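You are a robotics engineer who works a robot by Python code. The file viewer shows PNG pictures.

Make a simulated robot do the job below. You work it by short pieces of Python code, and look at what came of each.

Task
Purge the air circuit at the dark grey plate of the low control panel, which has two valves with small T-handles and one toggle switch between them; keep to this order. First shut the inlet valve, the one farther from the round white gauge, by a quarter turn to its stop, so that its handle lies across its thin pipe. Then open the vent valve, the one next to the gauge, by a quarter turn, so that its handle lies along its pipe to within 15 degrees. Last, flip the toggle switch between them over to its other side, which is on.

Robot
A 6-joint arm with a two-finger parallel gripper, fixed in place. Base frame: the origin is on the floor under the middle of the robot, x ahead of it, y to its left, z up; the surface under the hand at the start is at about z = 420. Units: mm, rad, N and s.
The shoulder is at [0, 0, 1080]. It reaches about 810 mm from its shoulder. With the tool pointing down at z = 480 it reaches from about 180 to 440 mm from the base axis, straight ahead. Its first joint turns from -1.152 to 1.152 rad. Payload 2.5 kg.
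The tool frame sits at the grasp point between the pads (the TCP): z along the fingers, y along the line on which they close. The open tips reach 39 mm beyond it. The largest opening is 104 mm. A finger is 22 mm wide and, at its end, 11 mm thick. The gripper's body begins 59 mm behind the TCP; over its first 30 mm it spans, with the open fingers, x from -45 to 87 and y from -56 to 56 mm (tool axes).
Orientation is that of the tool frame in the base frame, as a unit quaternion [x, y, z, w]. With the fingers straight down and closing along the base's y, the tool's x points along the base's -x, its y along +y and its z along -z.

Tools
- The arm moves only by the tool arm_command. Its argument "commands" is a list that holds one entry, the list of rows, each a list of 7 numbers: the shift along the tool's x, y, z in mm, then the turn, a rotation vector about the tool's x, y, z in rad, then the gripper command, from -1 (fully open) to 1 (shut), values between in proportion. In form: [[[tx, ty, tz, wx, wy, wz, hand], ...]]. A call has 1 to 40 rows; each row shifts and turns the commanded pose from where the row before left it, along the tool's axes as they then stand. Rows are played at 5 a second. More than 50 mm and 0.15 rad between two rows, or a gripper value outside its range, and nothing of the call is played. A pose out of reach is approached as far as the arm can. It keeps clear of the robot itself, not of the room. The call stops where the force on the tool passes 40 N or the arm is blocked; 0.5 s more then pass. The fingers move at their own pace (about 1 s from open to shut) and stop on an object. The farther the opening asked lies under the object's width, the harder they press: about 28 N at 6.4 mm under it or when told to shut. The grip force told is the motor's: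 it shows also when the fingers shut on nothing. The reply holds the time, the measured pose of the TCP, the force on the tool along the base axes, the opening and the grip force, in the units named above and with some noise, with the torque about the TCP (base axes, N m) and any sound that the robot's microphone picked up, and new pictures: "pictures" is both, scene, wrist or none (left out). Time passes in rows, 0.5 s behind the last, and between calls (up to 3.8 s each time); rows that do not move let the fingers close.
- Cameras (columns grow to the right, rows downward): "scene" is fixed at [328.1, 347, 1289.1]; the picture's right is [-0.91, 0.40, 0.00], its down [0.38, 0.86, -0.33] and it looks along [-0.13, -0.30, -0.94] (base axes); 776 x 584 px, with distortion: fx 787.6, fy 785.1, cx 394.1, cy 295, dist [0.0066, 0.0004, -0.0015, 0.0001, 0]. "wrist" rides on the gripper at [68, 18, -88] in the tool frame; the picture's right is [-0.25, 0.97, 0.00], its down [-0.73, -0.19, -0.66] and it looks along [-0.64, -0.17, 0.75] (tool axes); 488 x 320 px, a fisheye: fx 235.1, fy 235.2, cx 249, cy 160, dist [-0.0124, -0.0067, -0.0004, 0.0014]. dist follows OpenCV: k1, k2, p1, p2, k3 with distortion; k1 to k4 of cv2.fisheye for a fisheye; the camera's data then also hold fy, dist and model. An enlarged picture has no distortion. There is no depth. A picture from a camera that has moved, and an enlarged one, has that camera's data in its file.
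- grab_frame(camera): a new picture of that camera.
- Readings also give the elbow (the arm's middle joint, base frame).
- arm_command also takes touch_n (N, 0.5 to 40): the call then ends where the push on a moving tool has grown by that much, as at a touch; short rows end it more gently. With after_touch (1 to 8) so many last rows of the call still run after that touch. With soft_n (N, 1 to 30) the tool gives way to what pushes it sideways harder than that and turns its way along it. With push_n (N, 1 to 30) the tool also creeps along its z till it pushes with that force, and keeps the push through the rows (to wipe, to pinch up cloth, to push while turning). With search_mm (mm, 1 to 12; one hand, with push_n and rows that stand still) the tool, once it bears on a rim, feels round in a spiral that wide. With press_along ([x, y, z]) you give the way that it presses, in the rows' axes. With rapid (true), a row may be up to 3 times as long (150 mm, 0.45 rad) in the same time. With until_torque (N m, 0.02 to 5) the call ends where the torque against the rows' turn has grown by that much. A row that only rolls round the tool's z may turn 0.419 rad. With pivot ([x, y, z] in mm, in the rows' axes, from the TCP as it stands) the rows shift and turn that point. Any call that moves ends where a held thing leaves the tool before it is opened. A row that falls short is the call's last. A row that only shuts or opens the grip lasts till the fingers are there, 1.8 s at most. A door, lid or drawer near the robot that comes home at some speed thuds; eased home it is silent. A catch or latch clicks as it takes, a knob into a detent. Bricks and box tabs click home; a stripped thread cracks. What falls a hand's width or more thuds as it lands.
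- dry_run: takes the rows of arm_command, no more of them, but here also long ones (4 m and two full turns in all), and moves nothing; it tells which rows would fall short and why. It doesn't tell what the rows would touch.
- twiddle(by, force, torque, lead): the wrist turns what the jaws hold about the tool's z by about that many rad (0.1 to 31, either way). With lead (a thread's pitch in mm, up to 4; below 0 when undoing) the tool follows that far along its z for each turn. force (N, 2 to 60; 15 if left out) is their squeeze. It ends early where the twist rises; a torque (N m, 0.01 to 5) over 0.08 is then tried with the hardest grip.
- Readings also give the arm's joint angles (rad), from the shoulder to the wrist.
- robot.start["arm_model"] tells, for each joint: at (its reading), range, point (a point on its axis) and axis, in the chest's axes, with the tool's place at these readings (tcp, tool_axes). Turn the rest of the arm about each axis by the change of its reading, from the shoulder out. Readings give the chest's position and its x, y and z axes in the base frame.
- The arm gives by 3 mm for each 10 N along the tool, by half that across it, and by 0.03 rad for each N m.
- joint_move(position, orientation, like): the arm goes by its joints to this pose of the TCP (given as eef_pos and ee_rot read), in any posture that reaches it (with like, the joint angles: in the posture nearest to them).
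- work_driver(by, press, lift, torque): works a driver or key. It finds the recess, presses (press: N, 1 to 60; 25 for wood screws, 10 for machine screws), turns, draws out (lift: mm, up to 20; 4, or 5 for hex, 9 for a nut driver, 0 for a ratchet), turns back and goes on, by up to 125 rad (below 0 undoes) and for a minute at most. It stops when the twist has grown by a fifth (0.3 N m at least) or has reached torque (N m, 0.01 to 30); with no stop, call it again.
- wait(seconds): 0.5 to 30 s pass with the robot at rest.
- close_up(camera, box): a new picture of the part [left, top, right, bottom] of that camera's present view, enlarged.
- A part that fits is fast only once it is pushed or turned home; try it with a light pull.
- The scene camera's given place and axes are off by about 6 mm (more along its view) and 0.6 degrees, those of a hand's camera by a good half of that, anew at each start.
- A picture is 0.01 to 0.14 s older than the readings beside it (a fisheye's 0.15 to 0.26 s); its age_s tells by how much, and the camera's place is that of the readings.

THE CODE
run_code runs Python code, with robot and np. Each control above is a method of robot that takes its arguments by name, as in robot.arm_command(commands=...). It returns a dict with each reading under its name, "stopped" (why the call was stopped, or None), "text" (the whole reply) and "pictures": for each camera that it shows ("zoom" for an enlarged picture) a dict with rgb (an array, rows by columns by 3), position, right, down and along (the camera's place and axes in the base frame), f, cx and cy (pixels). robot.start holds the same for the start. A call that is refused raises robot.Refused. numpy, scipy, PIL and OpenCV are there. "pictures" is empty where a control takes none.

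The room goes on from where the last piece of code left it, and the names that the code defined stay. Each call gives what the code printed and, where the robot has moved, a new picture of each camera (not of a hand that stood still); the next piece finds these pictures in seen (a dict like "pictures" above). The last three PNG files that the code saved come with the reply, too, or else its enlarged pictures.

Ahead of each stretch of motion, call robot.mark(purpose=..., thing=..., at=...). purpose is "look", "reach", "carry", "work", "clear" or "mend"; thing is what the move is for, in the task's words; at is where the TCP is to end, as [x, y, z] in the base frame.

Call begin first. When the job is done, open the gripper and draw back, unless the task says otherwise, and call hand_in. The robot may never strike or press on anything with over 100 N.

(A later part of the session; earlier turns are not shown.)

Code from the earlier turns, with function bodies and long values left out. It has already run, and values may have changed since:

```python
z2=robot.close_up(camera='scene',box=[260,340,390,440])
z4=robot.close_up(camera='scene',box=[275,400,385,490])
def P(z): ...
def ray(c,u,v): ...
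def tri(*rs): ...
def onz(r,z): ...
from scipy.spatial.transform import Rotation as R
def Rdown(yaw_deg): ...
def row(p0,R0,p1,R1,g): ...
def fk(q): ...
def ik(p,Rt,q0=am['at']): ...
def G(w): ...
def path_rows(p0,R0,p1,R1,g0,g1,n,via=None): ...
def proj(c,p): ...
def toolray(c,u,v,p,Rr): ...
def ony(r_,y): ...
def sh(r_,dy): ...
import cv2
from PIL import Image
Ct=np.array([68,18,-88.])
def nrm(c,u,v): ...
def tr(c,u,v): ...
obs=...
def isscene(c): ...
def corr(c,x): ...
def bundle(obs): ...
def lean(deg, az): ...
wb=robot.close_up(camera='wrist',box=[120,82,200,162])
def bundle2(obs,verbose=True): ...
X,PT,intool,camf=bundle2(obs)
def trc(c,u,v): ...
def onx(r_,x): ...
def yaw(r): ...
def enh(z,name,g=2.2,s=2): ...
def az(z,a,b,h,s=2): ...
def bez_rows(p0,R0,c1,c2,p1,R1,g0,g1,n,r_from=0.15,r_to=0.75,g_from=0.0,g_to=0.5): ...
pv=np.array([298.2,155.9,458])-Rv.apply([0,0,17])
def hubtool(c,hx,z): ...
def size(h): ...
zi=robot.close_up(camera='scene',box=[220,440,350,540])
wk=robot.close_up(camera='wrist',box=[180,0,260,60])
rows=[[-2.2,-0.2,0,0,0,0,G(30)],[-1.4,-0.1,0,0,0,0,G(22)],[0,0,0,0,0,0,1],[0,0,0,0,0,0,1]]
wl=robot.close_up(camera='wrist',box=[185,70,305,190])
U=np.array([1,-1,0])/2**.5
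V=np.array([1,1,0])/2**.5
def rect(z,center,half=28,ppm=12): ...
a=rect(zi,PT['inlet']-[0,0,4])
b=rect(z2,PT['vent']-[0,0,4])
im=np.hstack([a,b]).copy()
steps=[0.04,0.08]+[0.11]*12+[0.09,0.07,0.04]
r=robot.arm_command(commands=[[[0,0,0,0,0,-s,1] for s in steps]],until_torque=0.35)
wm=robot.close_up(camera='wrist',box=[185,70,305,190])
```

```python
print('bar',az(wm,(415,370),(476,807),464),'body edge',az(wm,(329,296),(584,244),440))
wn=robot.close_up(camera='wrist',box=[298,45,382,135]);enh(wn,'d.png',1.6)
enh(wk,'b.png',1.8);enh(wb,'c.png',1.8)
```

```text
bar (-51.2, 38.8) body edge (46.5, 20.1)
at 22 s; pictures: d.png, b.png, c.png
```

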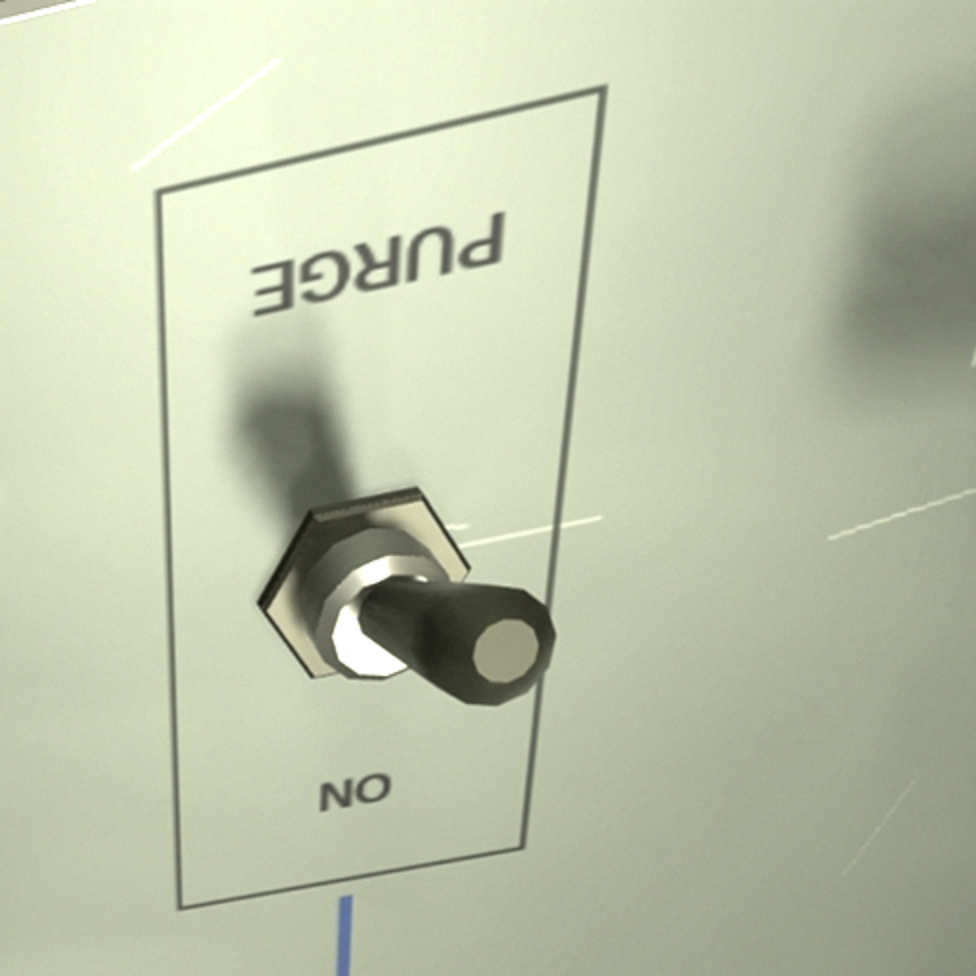

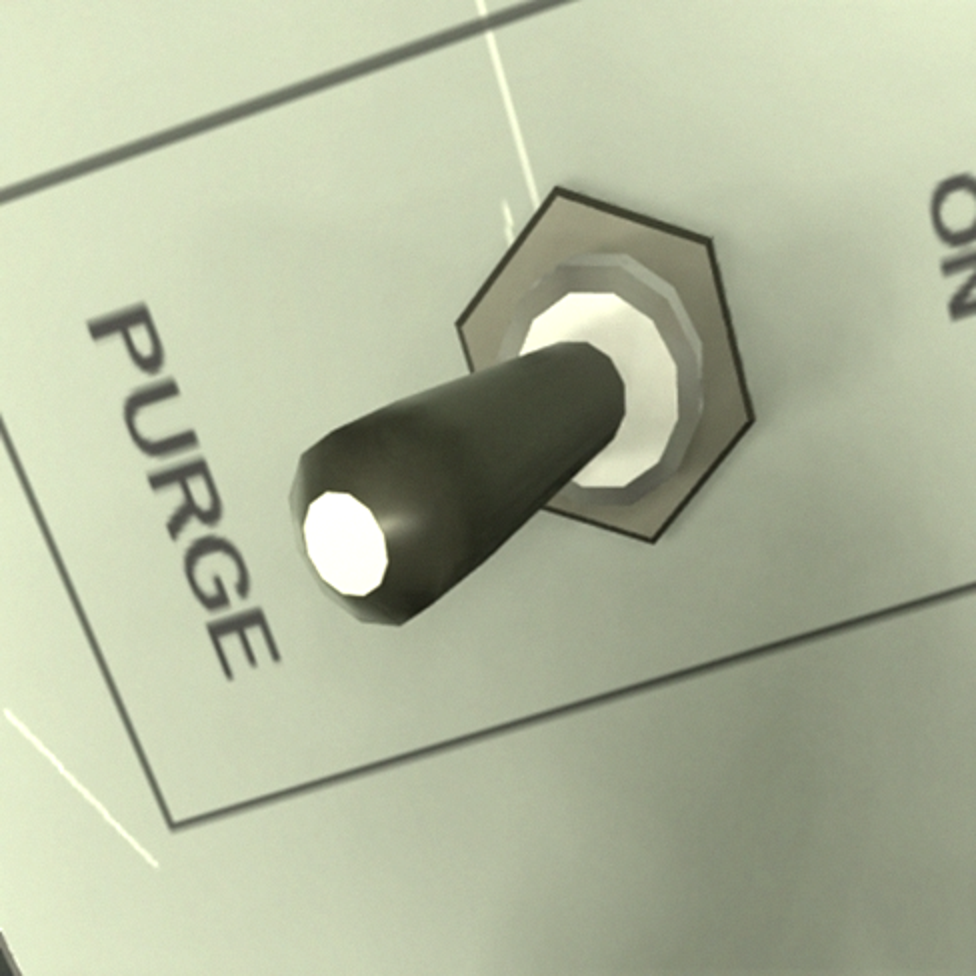

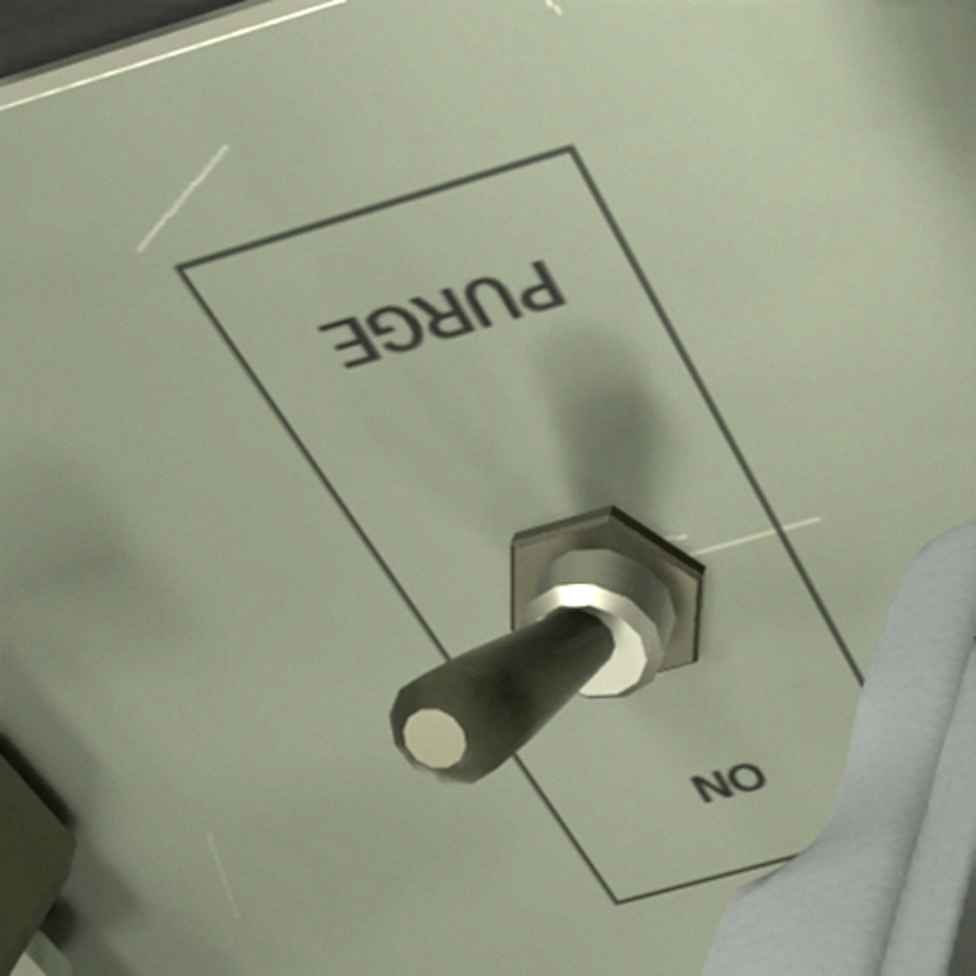

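```python
robot.mark(purpose='work',thing='vent valve T-handle',at=pv.tolist())
r=robot.arm_command(commands=[[[0,0,0,0,0,-s,1] for s in (0.04,0.05,0.04)]],until_torque=0.15);print(r['text'],r['stopped'],yaw(r))
wo=robot.close_up(camera='wrist',box=[185,70,305,190]);enh(wo,'d.png',1.8)
obs['tip']+=[(wn,252.5,325),(wk,173,272)]
obs['r1'].append((wn,89.5,454));obs['r2'].append((wn,261.5,423.5));obs['r3']+=[(wn,79,95.5),(wk,86,413.5)];obs['r4'].append((wn,302,44.5))
obs['bush']=[(wk,299,195),(z4,327,287),(wn,191,313)]
X,PT,intool,camf=bundle2(obs)
for k in ('tip','bush','vent','inlet','r1'): print(k,PT[k],(PT[k]-PT['bush'])@U,(PT[k]-PT['bush'])@V)
print(P(wo)['position']-R.from_quat(r['ee_rot']).apply(Ct))
```

```text
clock: 23.2
eef_pos: [300.1, 156.1, 475.1]
ee_rot: [0.291, 0.957, -0.003, 0.0]
ft_force: [7.7, -3.6, -1.8]
moment: [0.03, -0.13, -0.09]
opening: 15.3
finger_force: 28.7
joint angles: [-0.482, 1.881, 0.0, 1.239, -0.164, 0.031, 1.222]
elbow: [271.9, 144.7, 953.0]
joints allow a turn about the tool's z of: [2.443, -4.538]
chest position: [-1.8, 0.1, 1080.4]
chest axes: [[1.0, 0.0, -0.0001], [0.0, 1.0, 0.0], [0.0001, 0.0, 1.0]] None 56.173277671174176
cost 33.90075044798281 221 [ 1.865 -1.81  -4.133  0.002 -0.003  0.005 -0.961  0.148 -3.528 -0.
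  0.005 -0.001 10.355]
[[-0.16   0.165 -0.302  0.002 -0.001  0.001]
 [-0.578 -0.173 -0.582  0.001  0.003  0.002]
 [ 0.164  0.44   0.544 -0.     0.001  0.003]
 [ 0.111 -0.686 -0.214 -0.001  0.001 -0.009]
 [ 0.443  0.243  0.507  0.     0.001  0.001]]
tip [338.982 205.048 449.034] -9.777118805394304 -0.1259914748679311
bush [345.984 198.223 424.873] 0.0 0.0
vent [297.736 157.374 467.745] -5.2310951995047255 -63.00145004256145
inlet [386.747 246.633 467.89 ] -5.407220333050094 63.05496294268815
r1 [355.31  168.329 417.78 ] 27.73284434080905 -14.54374606755768
[300.416 156.688 474.924]
at 23 s; pictures: scene, wrist, d.png
```

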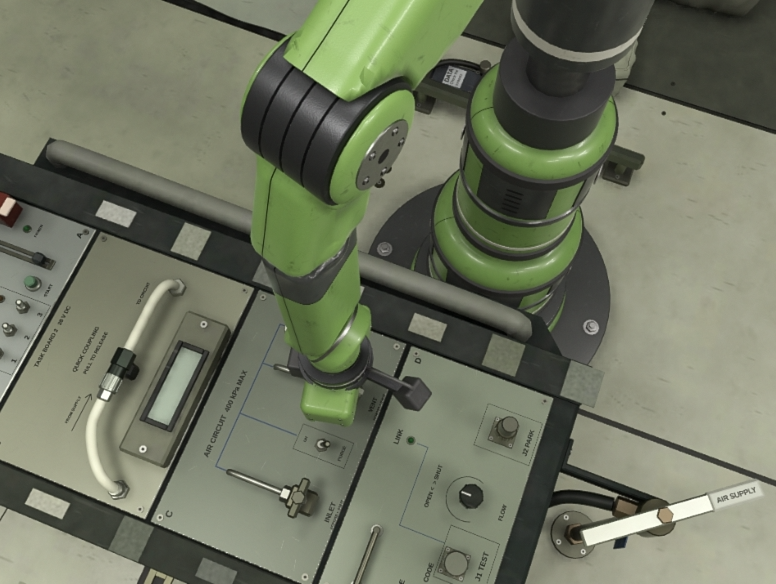

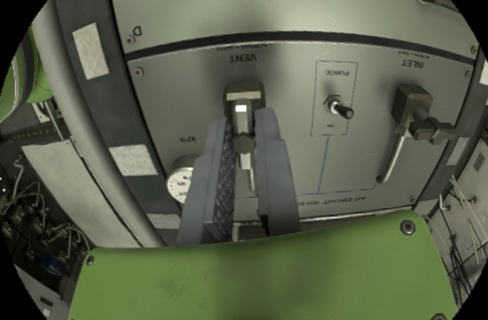

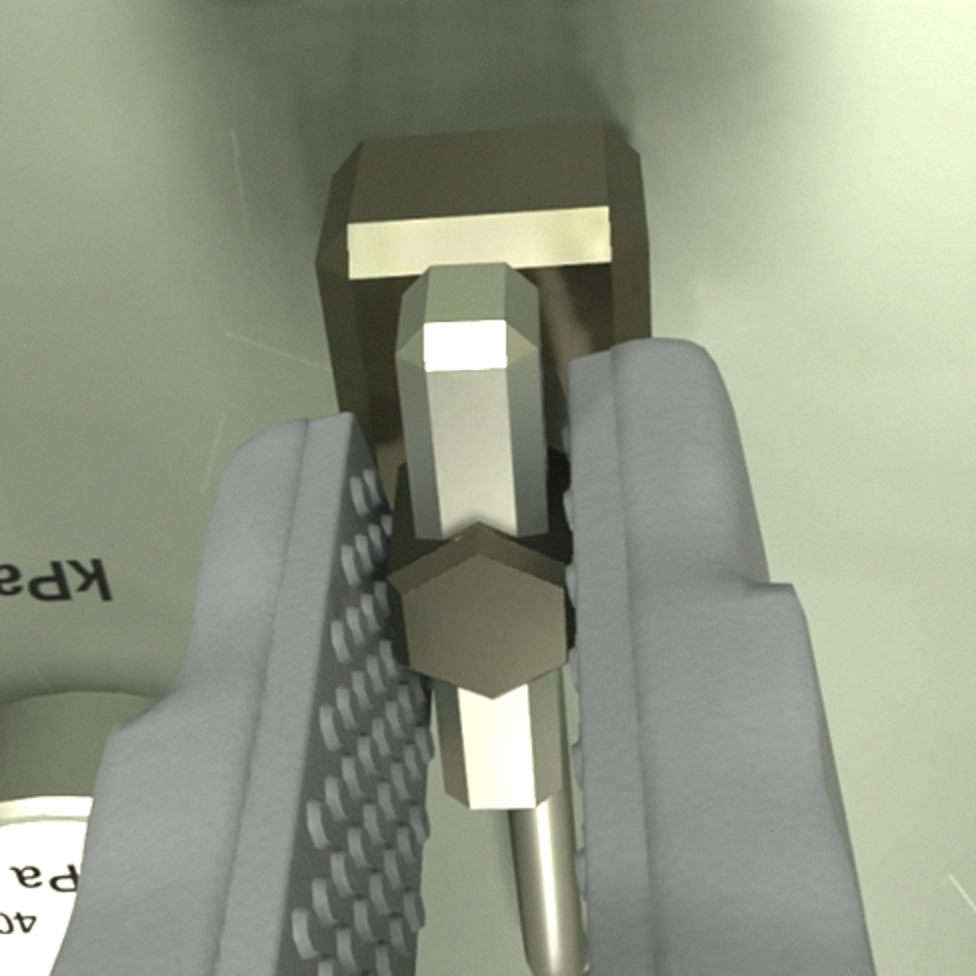

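```python
print('bar',az(wo,(424,371),(470,809),464),'body edge',az(wo,(349,279),(610,261),440))
def campose(r):
    c=robot.grab_frame(camera='wrist')['pictures']['wrist'];Rr=R.from_quat(r['ee_rot'])
    return c['position']-Rr.apply(Ct),Rr
bush=np.array([346.3,197.8,0])
ps=bush-32*U+[0,0,459];Rs=Rdown(45)
def plan():
    a,Ra=campose(r)
    return bez_rows(a,Ra,a+[0,0,72],ps+[0,0,85],ps,Rs,G(36),1,15,r_from=0.25,r_to=0.75,g_from=0.4,g_to=0.65)
rows,poses=plan()
q=[-0.482,1.881,0,1.239,-0.164,0.031,1.222]
for p,Rn in poses:
    q,e=ik(p,Rn,q);print(round((p-PT['vent'])@V,1),round(p[2]-27-468,1),q,round(e,2))
dr=robot.dry_run(commands=[rows])['text'];print(dr)
assert 'every row' in dr
robot.mark(purpose='clear',thing='vent valve T-handle',at=pv.tolist())
r=robot.arm_command(commands=[[[0,0,0,0,0,0,G(36)]]]);print(r['opening'],r['ft_force'])
assert r['opening']>30
rows,poses=plan()
robot.mark(purpose='reach',thing='toggle switch',at=ps.tolist())
r=robot.arm_command(commands=[rows]);print(r['text'],r['stopped'],yaw(r))
print(campose(r)[0],ps)
wp=robot.close_up(camera='wrist',box=[165,70,325,230]);enh(wp,'d.png',1.8)
zv=robot.close_up(camera='scene',box=[260,340,390,440])
```

```text
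bar (-45.5, 38.6) body edge (45.6, 19.9)
1.4 -18.2 [-0.48   1.878  0.     1.235 -0.14   0.038  1.192] 0.0
1.6 -12.8 [-0.481  1.86   0.     1.261 -0.177  0.029  1.234] 0.0
2.5 -4.5 [-0.483  1.832  0.     1.297 -0.269  0.019  1.332] 0.0
4.7 5.9 [-0.487  1.799 -0.     1.338 -0.424  0.012  1.502] 0.0
9.5 17.3 [-0.497  1.763  0.     1.372 -0.336  0.012  1.45 ] 0.0
18.1 27.2 [-0.515  1.733 -0.     1.385 -0.115  0.031  1.263] 0.0
30.8 31.0 [-0.539  1.726 -0.     1.355 -0.053  0.073  1.23 ] 0.0
43.2 25.6 [-0.562  1.75   0.     1.283 -0.047  0.127  1.246] 0.0
52.1 14.7 [-0.577  1.793  0.     1.197 -0.052  0.177  1.267] 0.0
57.6 2.2 [-0.586  1.842 -0.     1.11  -0.059  0.22   1.287] 0.0
60.7 -9.9 [-0.591  1.89  -0.     1.029 -0.065  0.258  1.306] 0.0
62.2 -20.4 [-0.594  1.933  0.     0.957 -0.073  0.29   1.306] 0.0
62.8 -28.7 [-0.595  1.969 -0.     0.899 -0.08   0.316  1.3  ] 0.0
62.9 -34.1 [-0.595  1.992  0.     0.861 -0.084  0.334  1.296] 0.0
62.9 -36.0 [-0.595  2.001 -0.     0.846 -0.086  0.34   1.295] 0.0
every row is in reach
35.6 [-0.1, 0.3, -0.4]
clock: 27.9
eef_pos: [319.4, 217.8, 460.3]
ee_rot: [0.38, 0.925, -0.005, -0.008]
ft_force: [-0.5, 0.1, 0.0]
moment: [-0.01, 0.04, 0.01]
opening: 0.0
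finger_force: 27.6
joint angles: [-0.595, 1.99, 0.0, 0.874, -0.063, 0.34, 1.267]
elbow: [238.3, 163.8, 921.0]
joints allow a turn about the tool's z of: [1.745, -4.189]
chest position: [-1.9, 0.1, 1080.4]
chest axes: [[1.0, 0.0, 0.0], [0.0, 1.0, 0.0], [0.0, 0.0, 1.0]] None 45.338053914257245
[318.767 218.016 460.944] [323.673 220.427 459.   ]
at 28 s; pictures: scene, wrist, d.png
```

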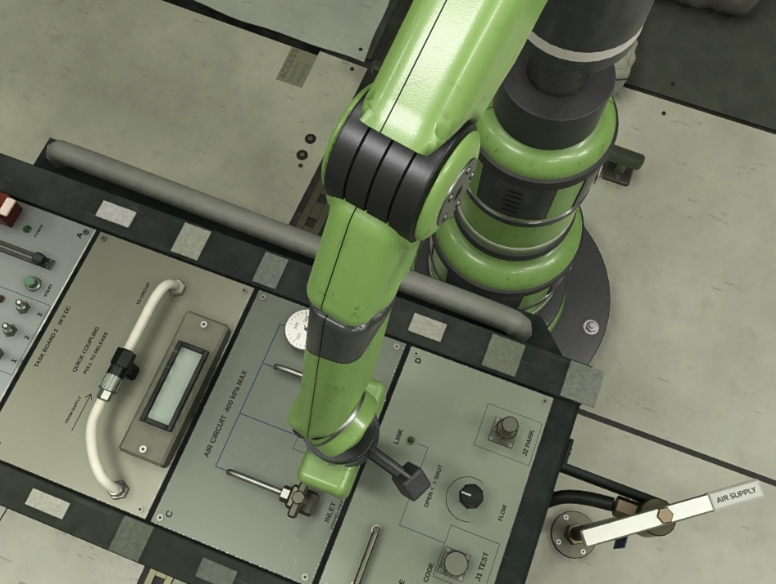

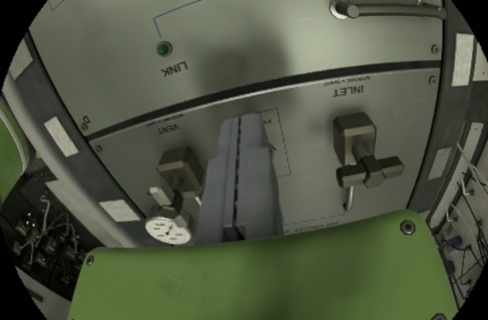

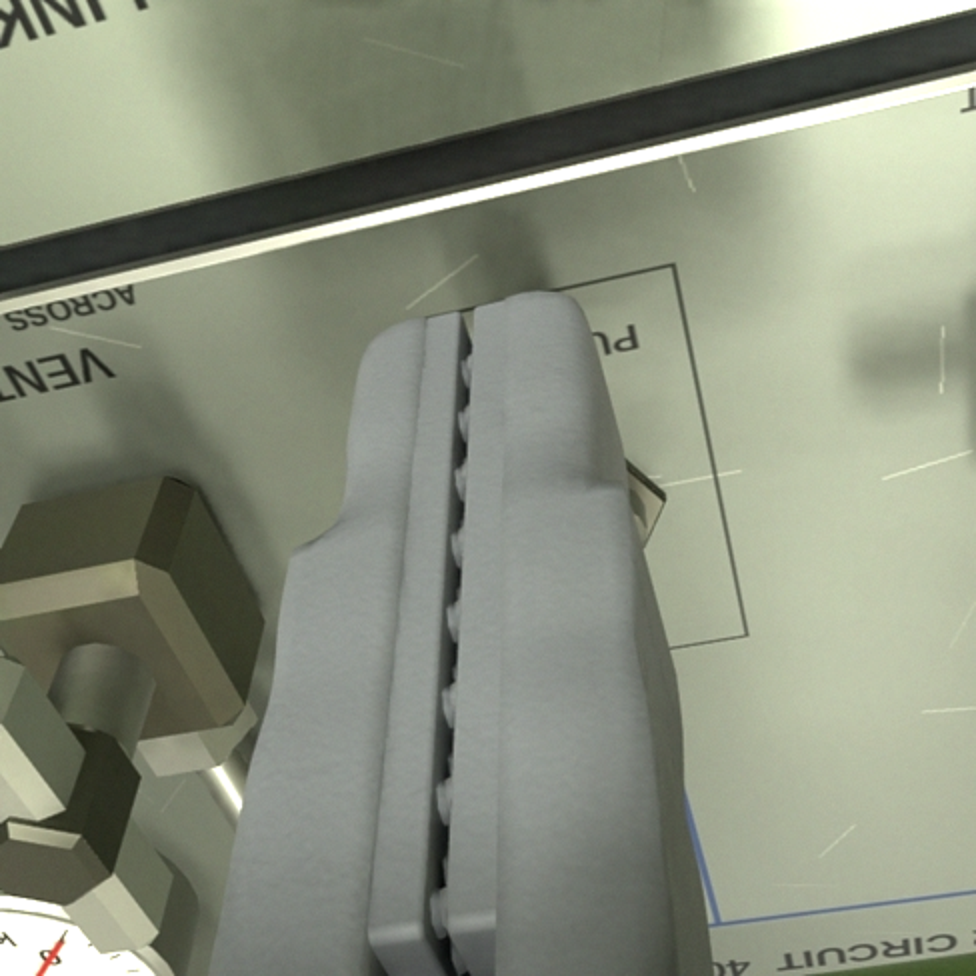

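```python
obs['r4'].append((wp,337,132));obs['r2'].append((wp,373.5,317.5));obs['blue'].append((wp,359.5,460.5))
X,PT,intool,camf=bundle2(obs)
for k in ('tip','bush','vent','inlet'): print(k,PT[k],intool(P(wp),PT[k]))
print('finger tip',onx(trc(P(wp),467/2,310/2),X[12]))
Rn=R.from_quat(r['ee_rot']);print(Rn.inv().apply(U),Rn.inv().apply(V),Rn.inv().apply([0,0,-1]))
```

```text
cost 4259.863504213136 236 [-0.869 -3.496 -4.679 -0.01   0.015  0.007  4.454 -3.617 -4.389 -0.007
  0.004  0.033 10.452]
[[ 0.497  0.805 -1.578  0.001 -0.003 -0.032]
 [ 1.252 -0.424 -1.868 -0.001 -0.005 -0.034]
 [ 1.052  0.575  0.821  0.002 -0.006 -0.011]
 [ 0.61  -0.902 -0.315  0.002  0.001 -0.02 ]
 [ 0.836 -0.843 -0.013  0.001 -0.005 -0.003]
 [-4.175  0.788  2.875 -0.003  0.002  0.109]]
tip [339.592 204.609 448.018] [-25.788  -2.818  15.816]
bush [346.885 197.597 424.274] [-36.08   -3.336  39.481]
vent [296.757 157.515 465.612] [-21.29  -66.647  -0.523]
inlet [388.684 243.901 464.614] [-39.718  58.129  -2.075]
finger tip [10.452 -0.545 20.502]
[-1.    -0.006 -0.011] [-0.006  1.    -0.015] [-0.011  0.015  1.   ]
at 28 s; pictures: none, as the robot has not moved
```

```python
obs['blue'].pop()
X,PT,intool,camf=bundle2(obs)
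for k in ('tip','bush','vent','inlet'): print(k,PT[k],intool(P(wp),PT[k]))
print('finger tip',onx(trc(P(wp),467/2,310/2),X[12]))
j=onz(ray(camf(P(wp)),359.5,460.5),417.7);print((j-PT['bush'])@V)
```

```text
cost 36.24050690935493 233 [ 1.891 -1.898 -4.177  0.002 -0.003  0.005 -0.887  0.375 -3.239  0.
  0.005 -0.001 10.359]
[[-0.131  0.108 -0.332  0.001 -0.001  0.001]
 [-0.54  -0.314 -0.553  0.001  0.002  0.001]
 [ 0.207  0.252  0.613 -0.001  0.001  0.003]
 [ 0.239 -0.826 -0.114 -0.001  0.001 -0.01 ]
 [ 0.436  0.127  0.519 -0.     0.001  0.001]
 [-0.231  0.64  -0.175  0.002  0.001  0.002]]
tip [339.056 204.872 449.319] [-24.477   4.494  11.003]
bush [346.04 198.05 425.25] [-34.528   4.876  34.951]
vent [297.83  157.23  468.043] [-28.288 -58.636  -6.858]
inlet [386.799 246.416 468.055] [-29.137  67.309  -8.7  ]
finger tip [10.359 -0.059 20.048]
0.16173993530950748
at 28 s; pictures: none, as the robot has not moved
```

```python
a,Ra=campose(r)
stepsW=[(1.5,1.8,-0.7),(3,2.0,-0.8),(4,0.9,-0.5),(4,0,0),(4,0,0),(4,0,0),(3,0,0),(2,0,0)]
dW=[u*U+v*V+np.array([0,0,z]) for u,v,z in stepsW]
robot.mark(purpose='work',thing='toggle switch',at=(a+sum(dW)).tolist())
r=robot.arm_command(commands=[[Ra.inv().apply(d).tolist()+[0,0,0,1] for d in dW]],touch_n=12);print(r['text'],r['stopped'])
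b=campose(r)[0];print(b,(b-PT['bush'])@U,(b-PT['bush'])@V)
wq=robot.close_up(camera='wrist',box=[185,60,305,180]);enh(wq,'d.png',1.8)
```

```text
clock: 29.7
eef_pos: [340.8, 207.2, 457.3]
ee_rot: [0.38, 0.925, -0.005, -0.008]
ft_force: [-4.7, 6.3, 3.0]
moment: [0.06, 0.05, -0.02]
opening: 0.0
finger_force: 27.9
joint angles: [-0.541, 2.023, 0.0, 0.775, -0.084, 0.419, 1.192]
elbow: [243.1, 149.3, 911.8]
joints allow a turn about the tool's z of: [1.745, -4.189]
chest position: [-2.0, 0.1, 1080.4]
chest axes: [[1.0, 0.0, 0.0001], [0.0, 1.0, 0.0], [-0.0001, 0.0, 1.0]]
heard: click None
[340.067 207.216 458.144] -10.704773400189369 2.2579857216287205
at 30 s; pictures: scene, wrist, d.png
```

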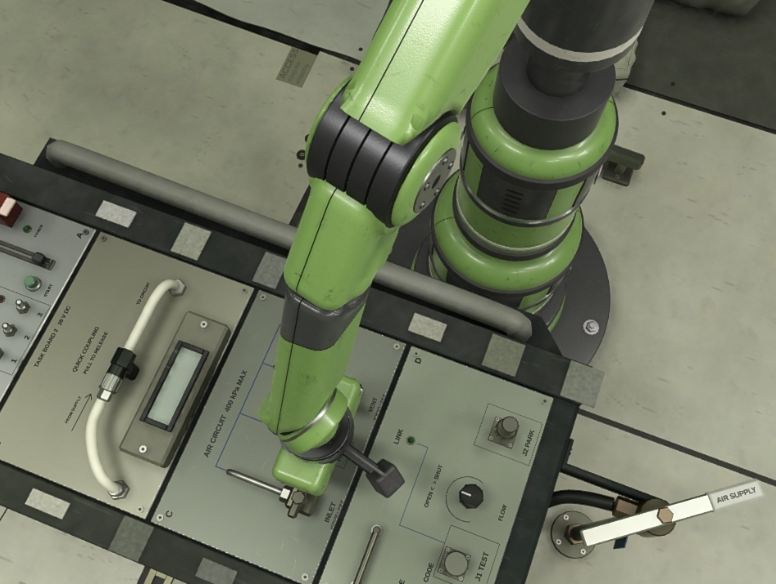

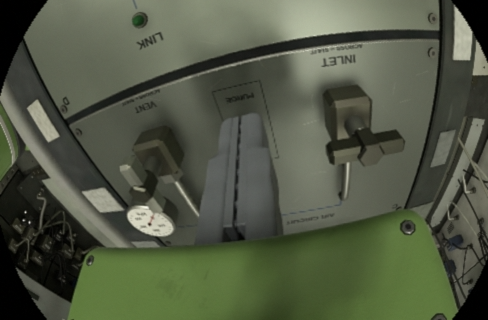

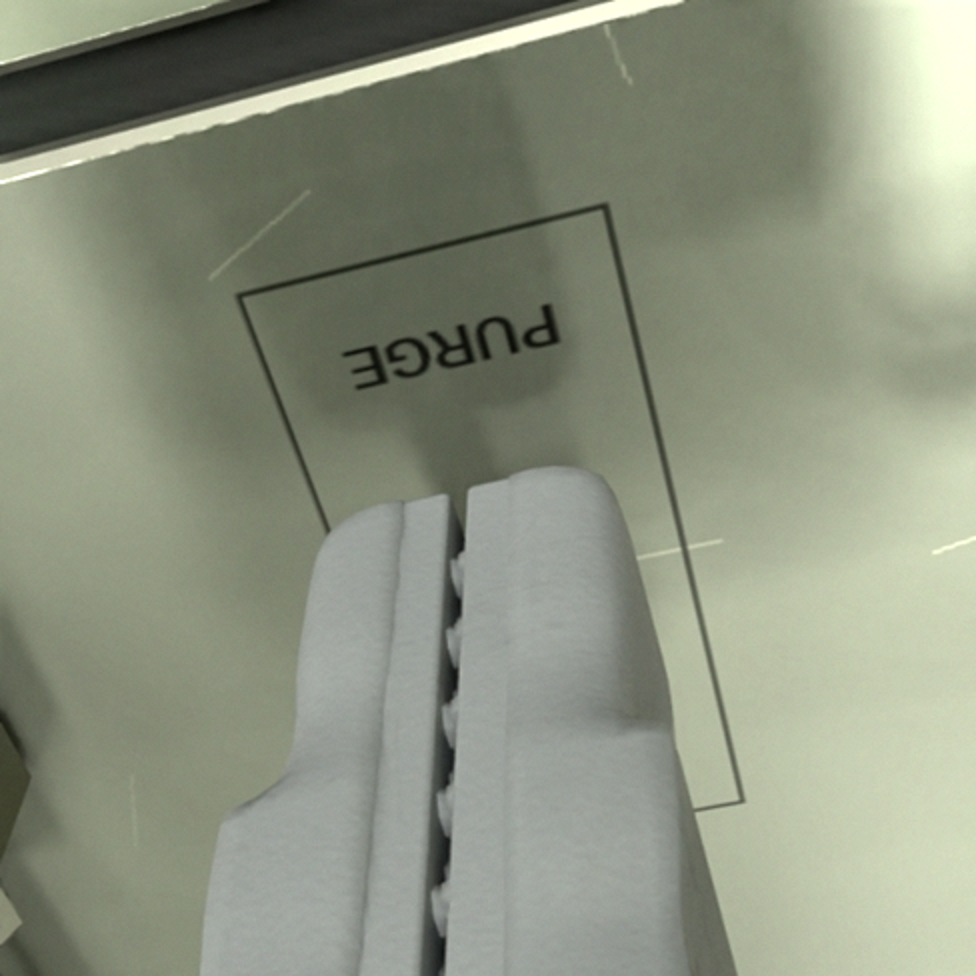

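```python
a,Ra=campose(r)
pe=np.array([290,295,620.])
rows,poses=bez_rows(a,Ra,a-25*U+[0,0,60],pe+[15,-35,-50],pe,Ra,1,-1,11,g_from=0.4,g_to=0.8)
robot.mark(purpose='clear',thing='toggle switch',at=pe.tolist())
r=robot.arm_command(commands=[rows]);print(r['text'],r['stopped'])
zf=robot.close_up(camera='scene',box=[190,290,430,570])
wz=robot.close_up(camera='wrist',box=[110,50,290,190])
```

```text
clock: 32.3
eef_pos: [289.8, 292.3, 618.9]
ee_rot: [0.381, 0.925, -0.007, -0.006]
ft_force: [0.0, 0.0, -0.1]
moment: [-0.02, -0.04, -0.01]
opening: 104.0
finger_force: 0.0
joint angles: [-0.785, 1.473, 0.0, 1.457, -0.044, 0.262, 1.478]
elbow: [234.4, 235.2, 1087.7]
joints allow a turn about the tool's z of: [1.571, -4.363]
chest position: [-1.9, 0.1, 1080.4]
chest axes: [[1.0, 0.0, 0.0], [0.0, 1.0, 0.0], [0.0, 0.0, 1.0]] None
at 32 s; pictures: scene, wrist, 077_zoom.png, 078_zoom.png
```

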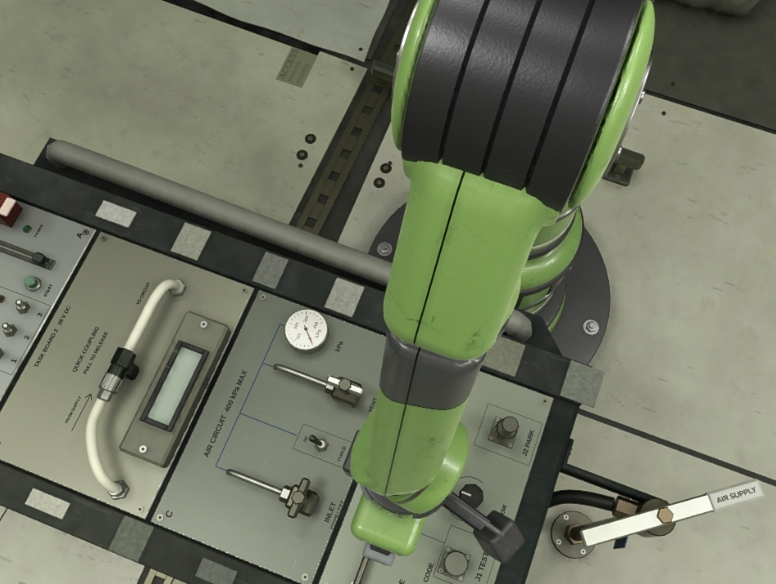

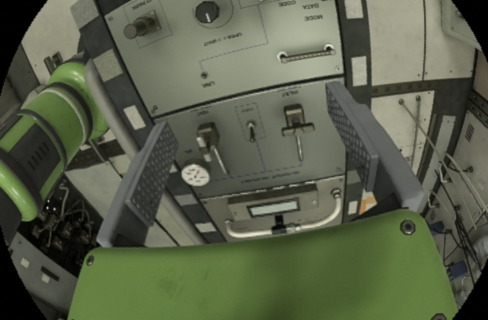

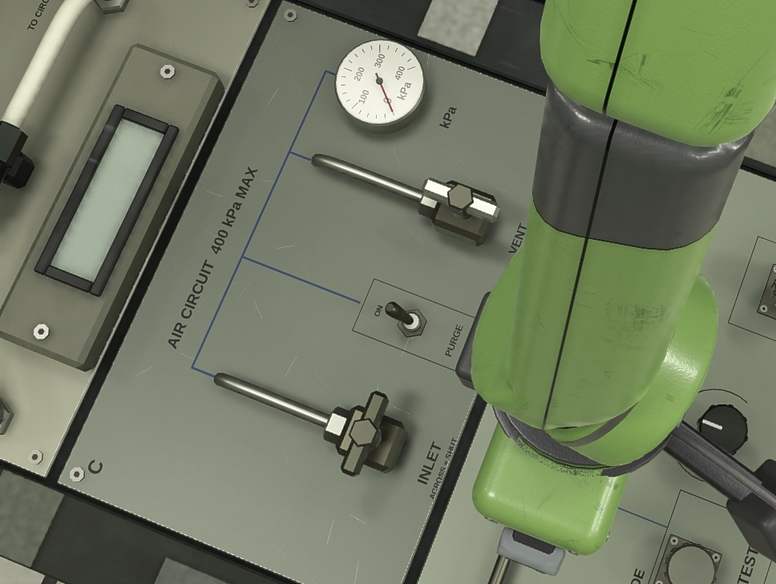

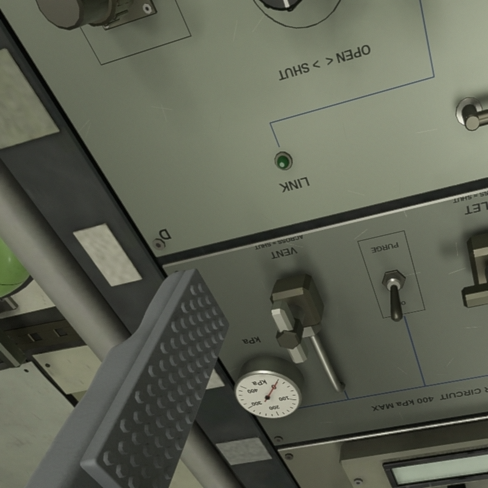

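```python
zv=robot.close_up(camera='scene',box=[260,340,390,440]);zi=robot.close_up(camera='scene',box=[220,440,350,540]);zt=robot.close_up(camera='scene',box=[275,400,385,490])
ims=[rect(zv,PT['vent']-[0,0,4]),rect(zt,PT['bush']),rect(zi,PT['inlet']-[0,0,4])]
Image.fromarray(np.hstack(ims)).resize((1344,448)).save('e.png')
for nm,g in (('vent',ims[0].astype(float).mean(2).T),('inlet',ims[2].astype(float).mean(2))):
    e=[280+np.diff(g[280:395,x-10:x+10].mean(1))[:55].argmax() for x in (130,530)]
    print(nm,e,'deg off',np.degrees(np.arctan2(e[1]-e[0],400)))
```

```text
vent [np.int64(298), np.int64(301)] deg off 0.4297102894010436
inlet [np.int64(299), np.int64(300)] deg off 0.14323915036830656
at 32 s; pictures: e.png
```

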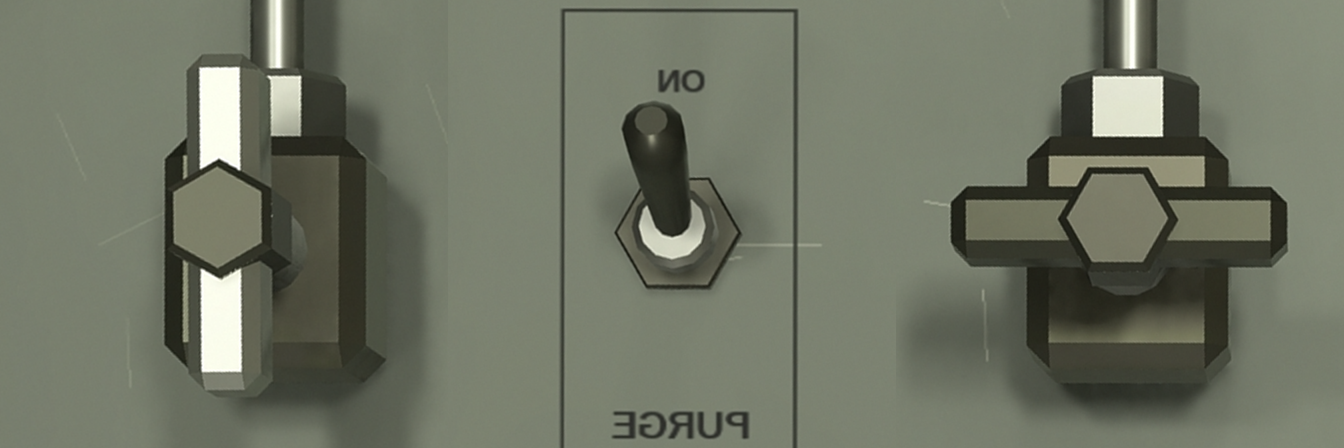

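Request:
hand_in()

```text
Handed in.
```

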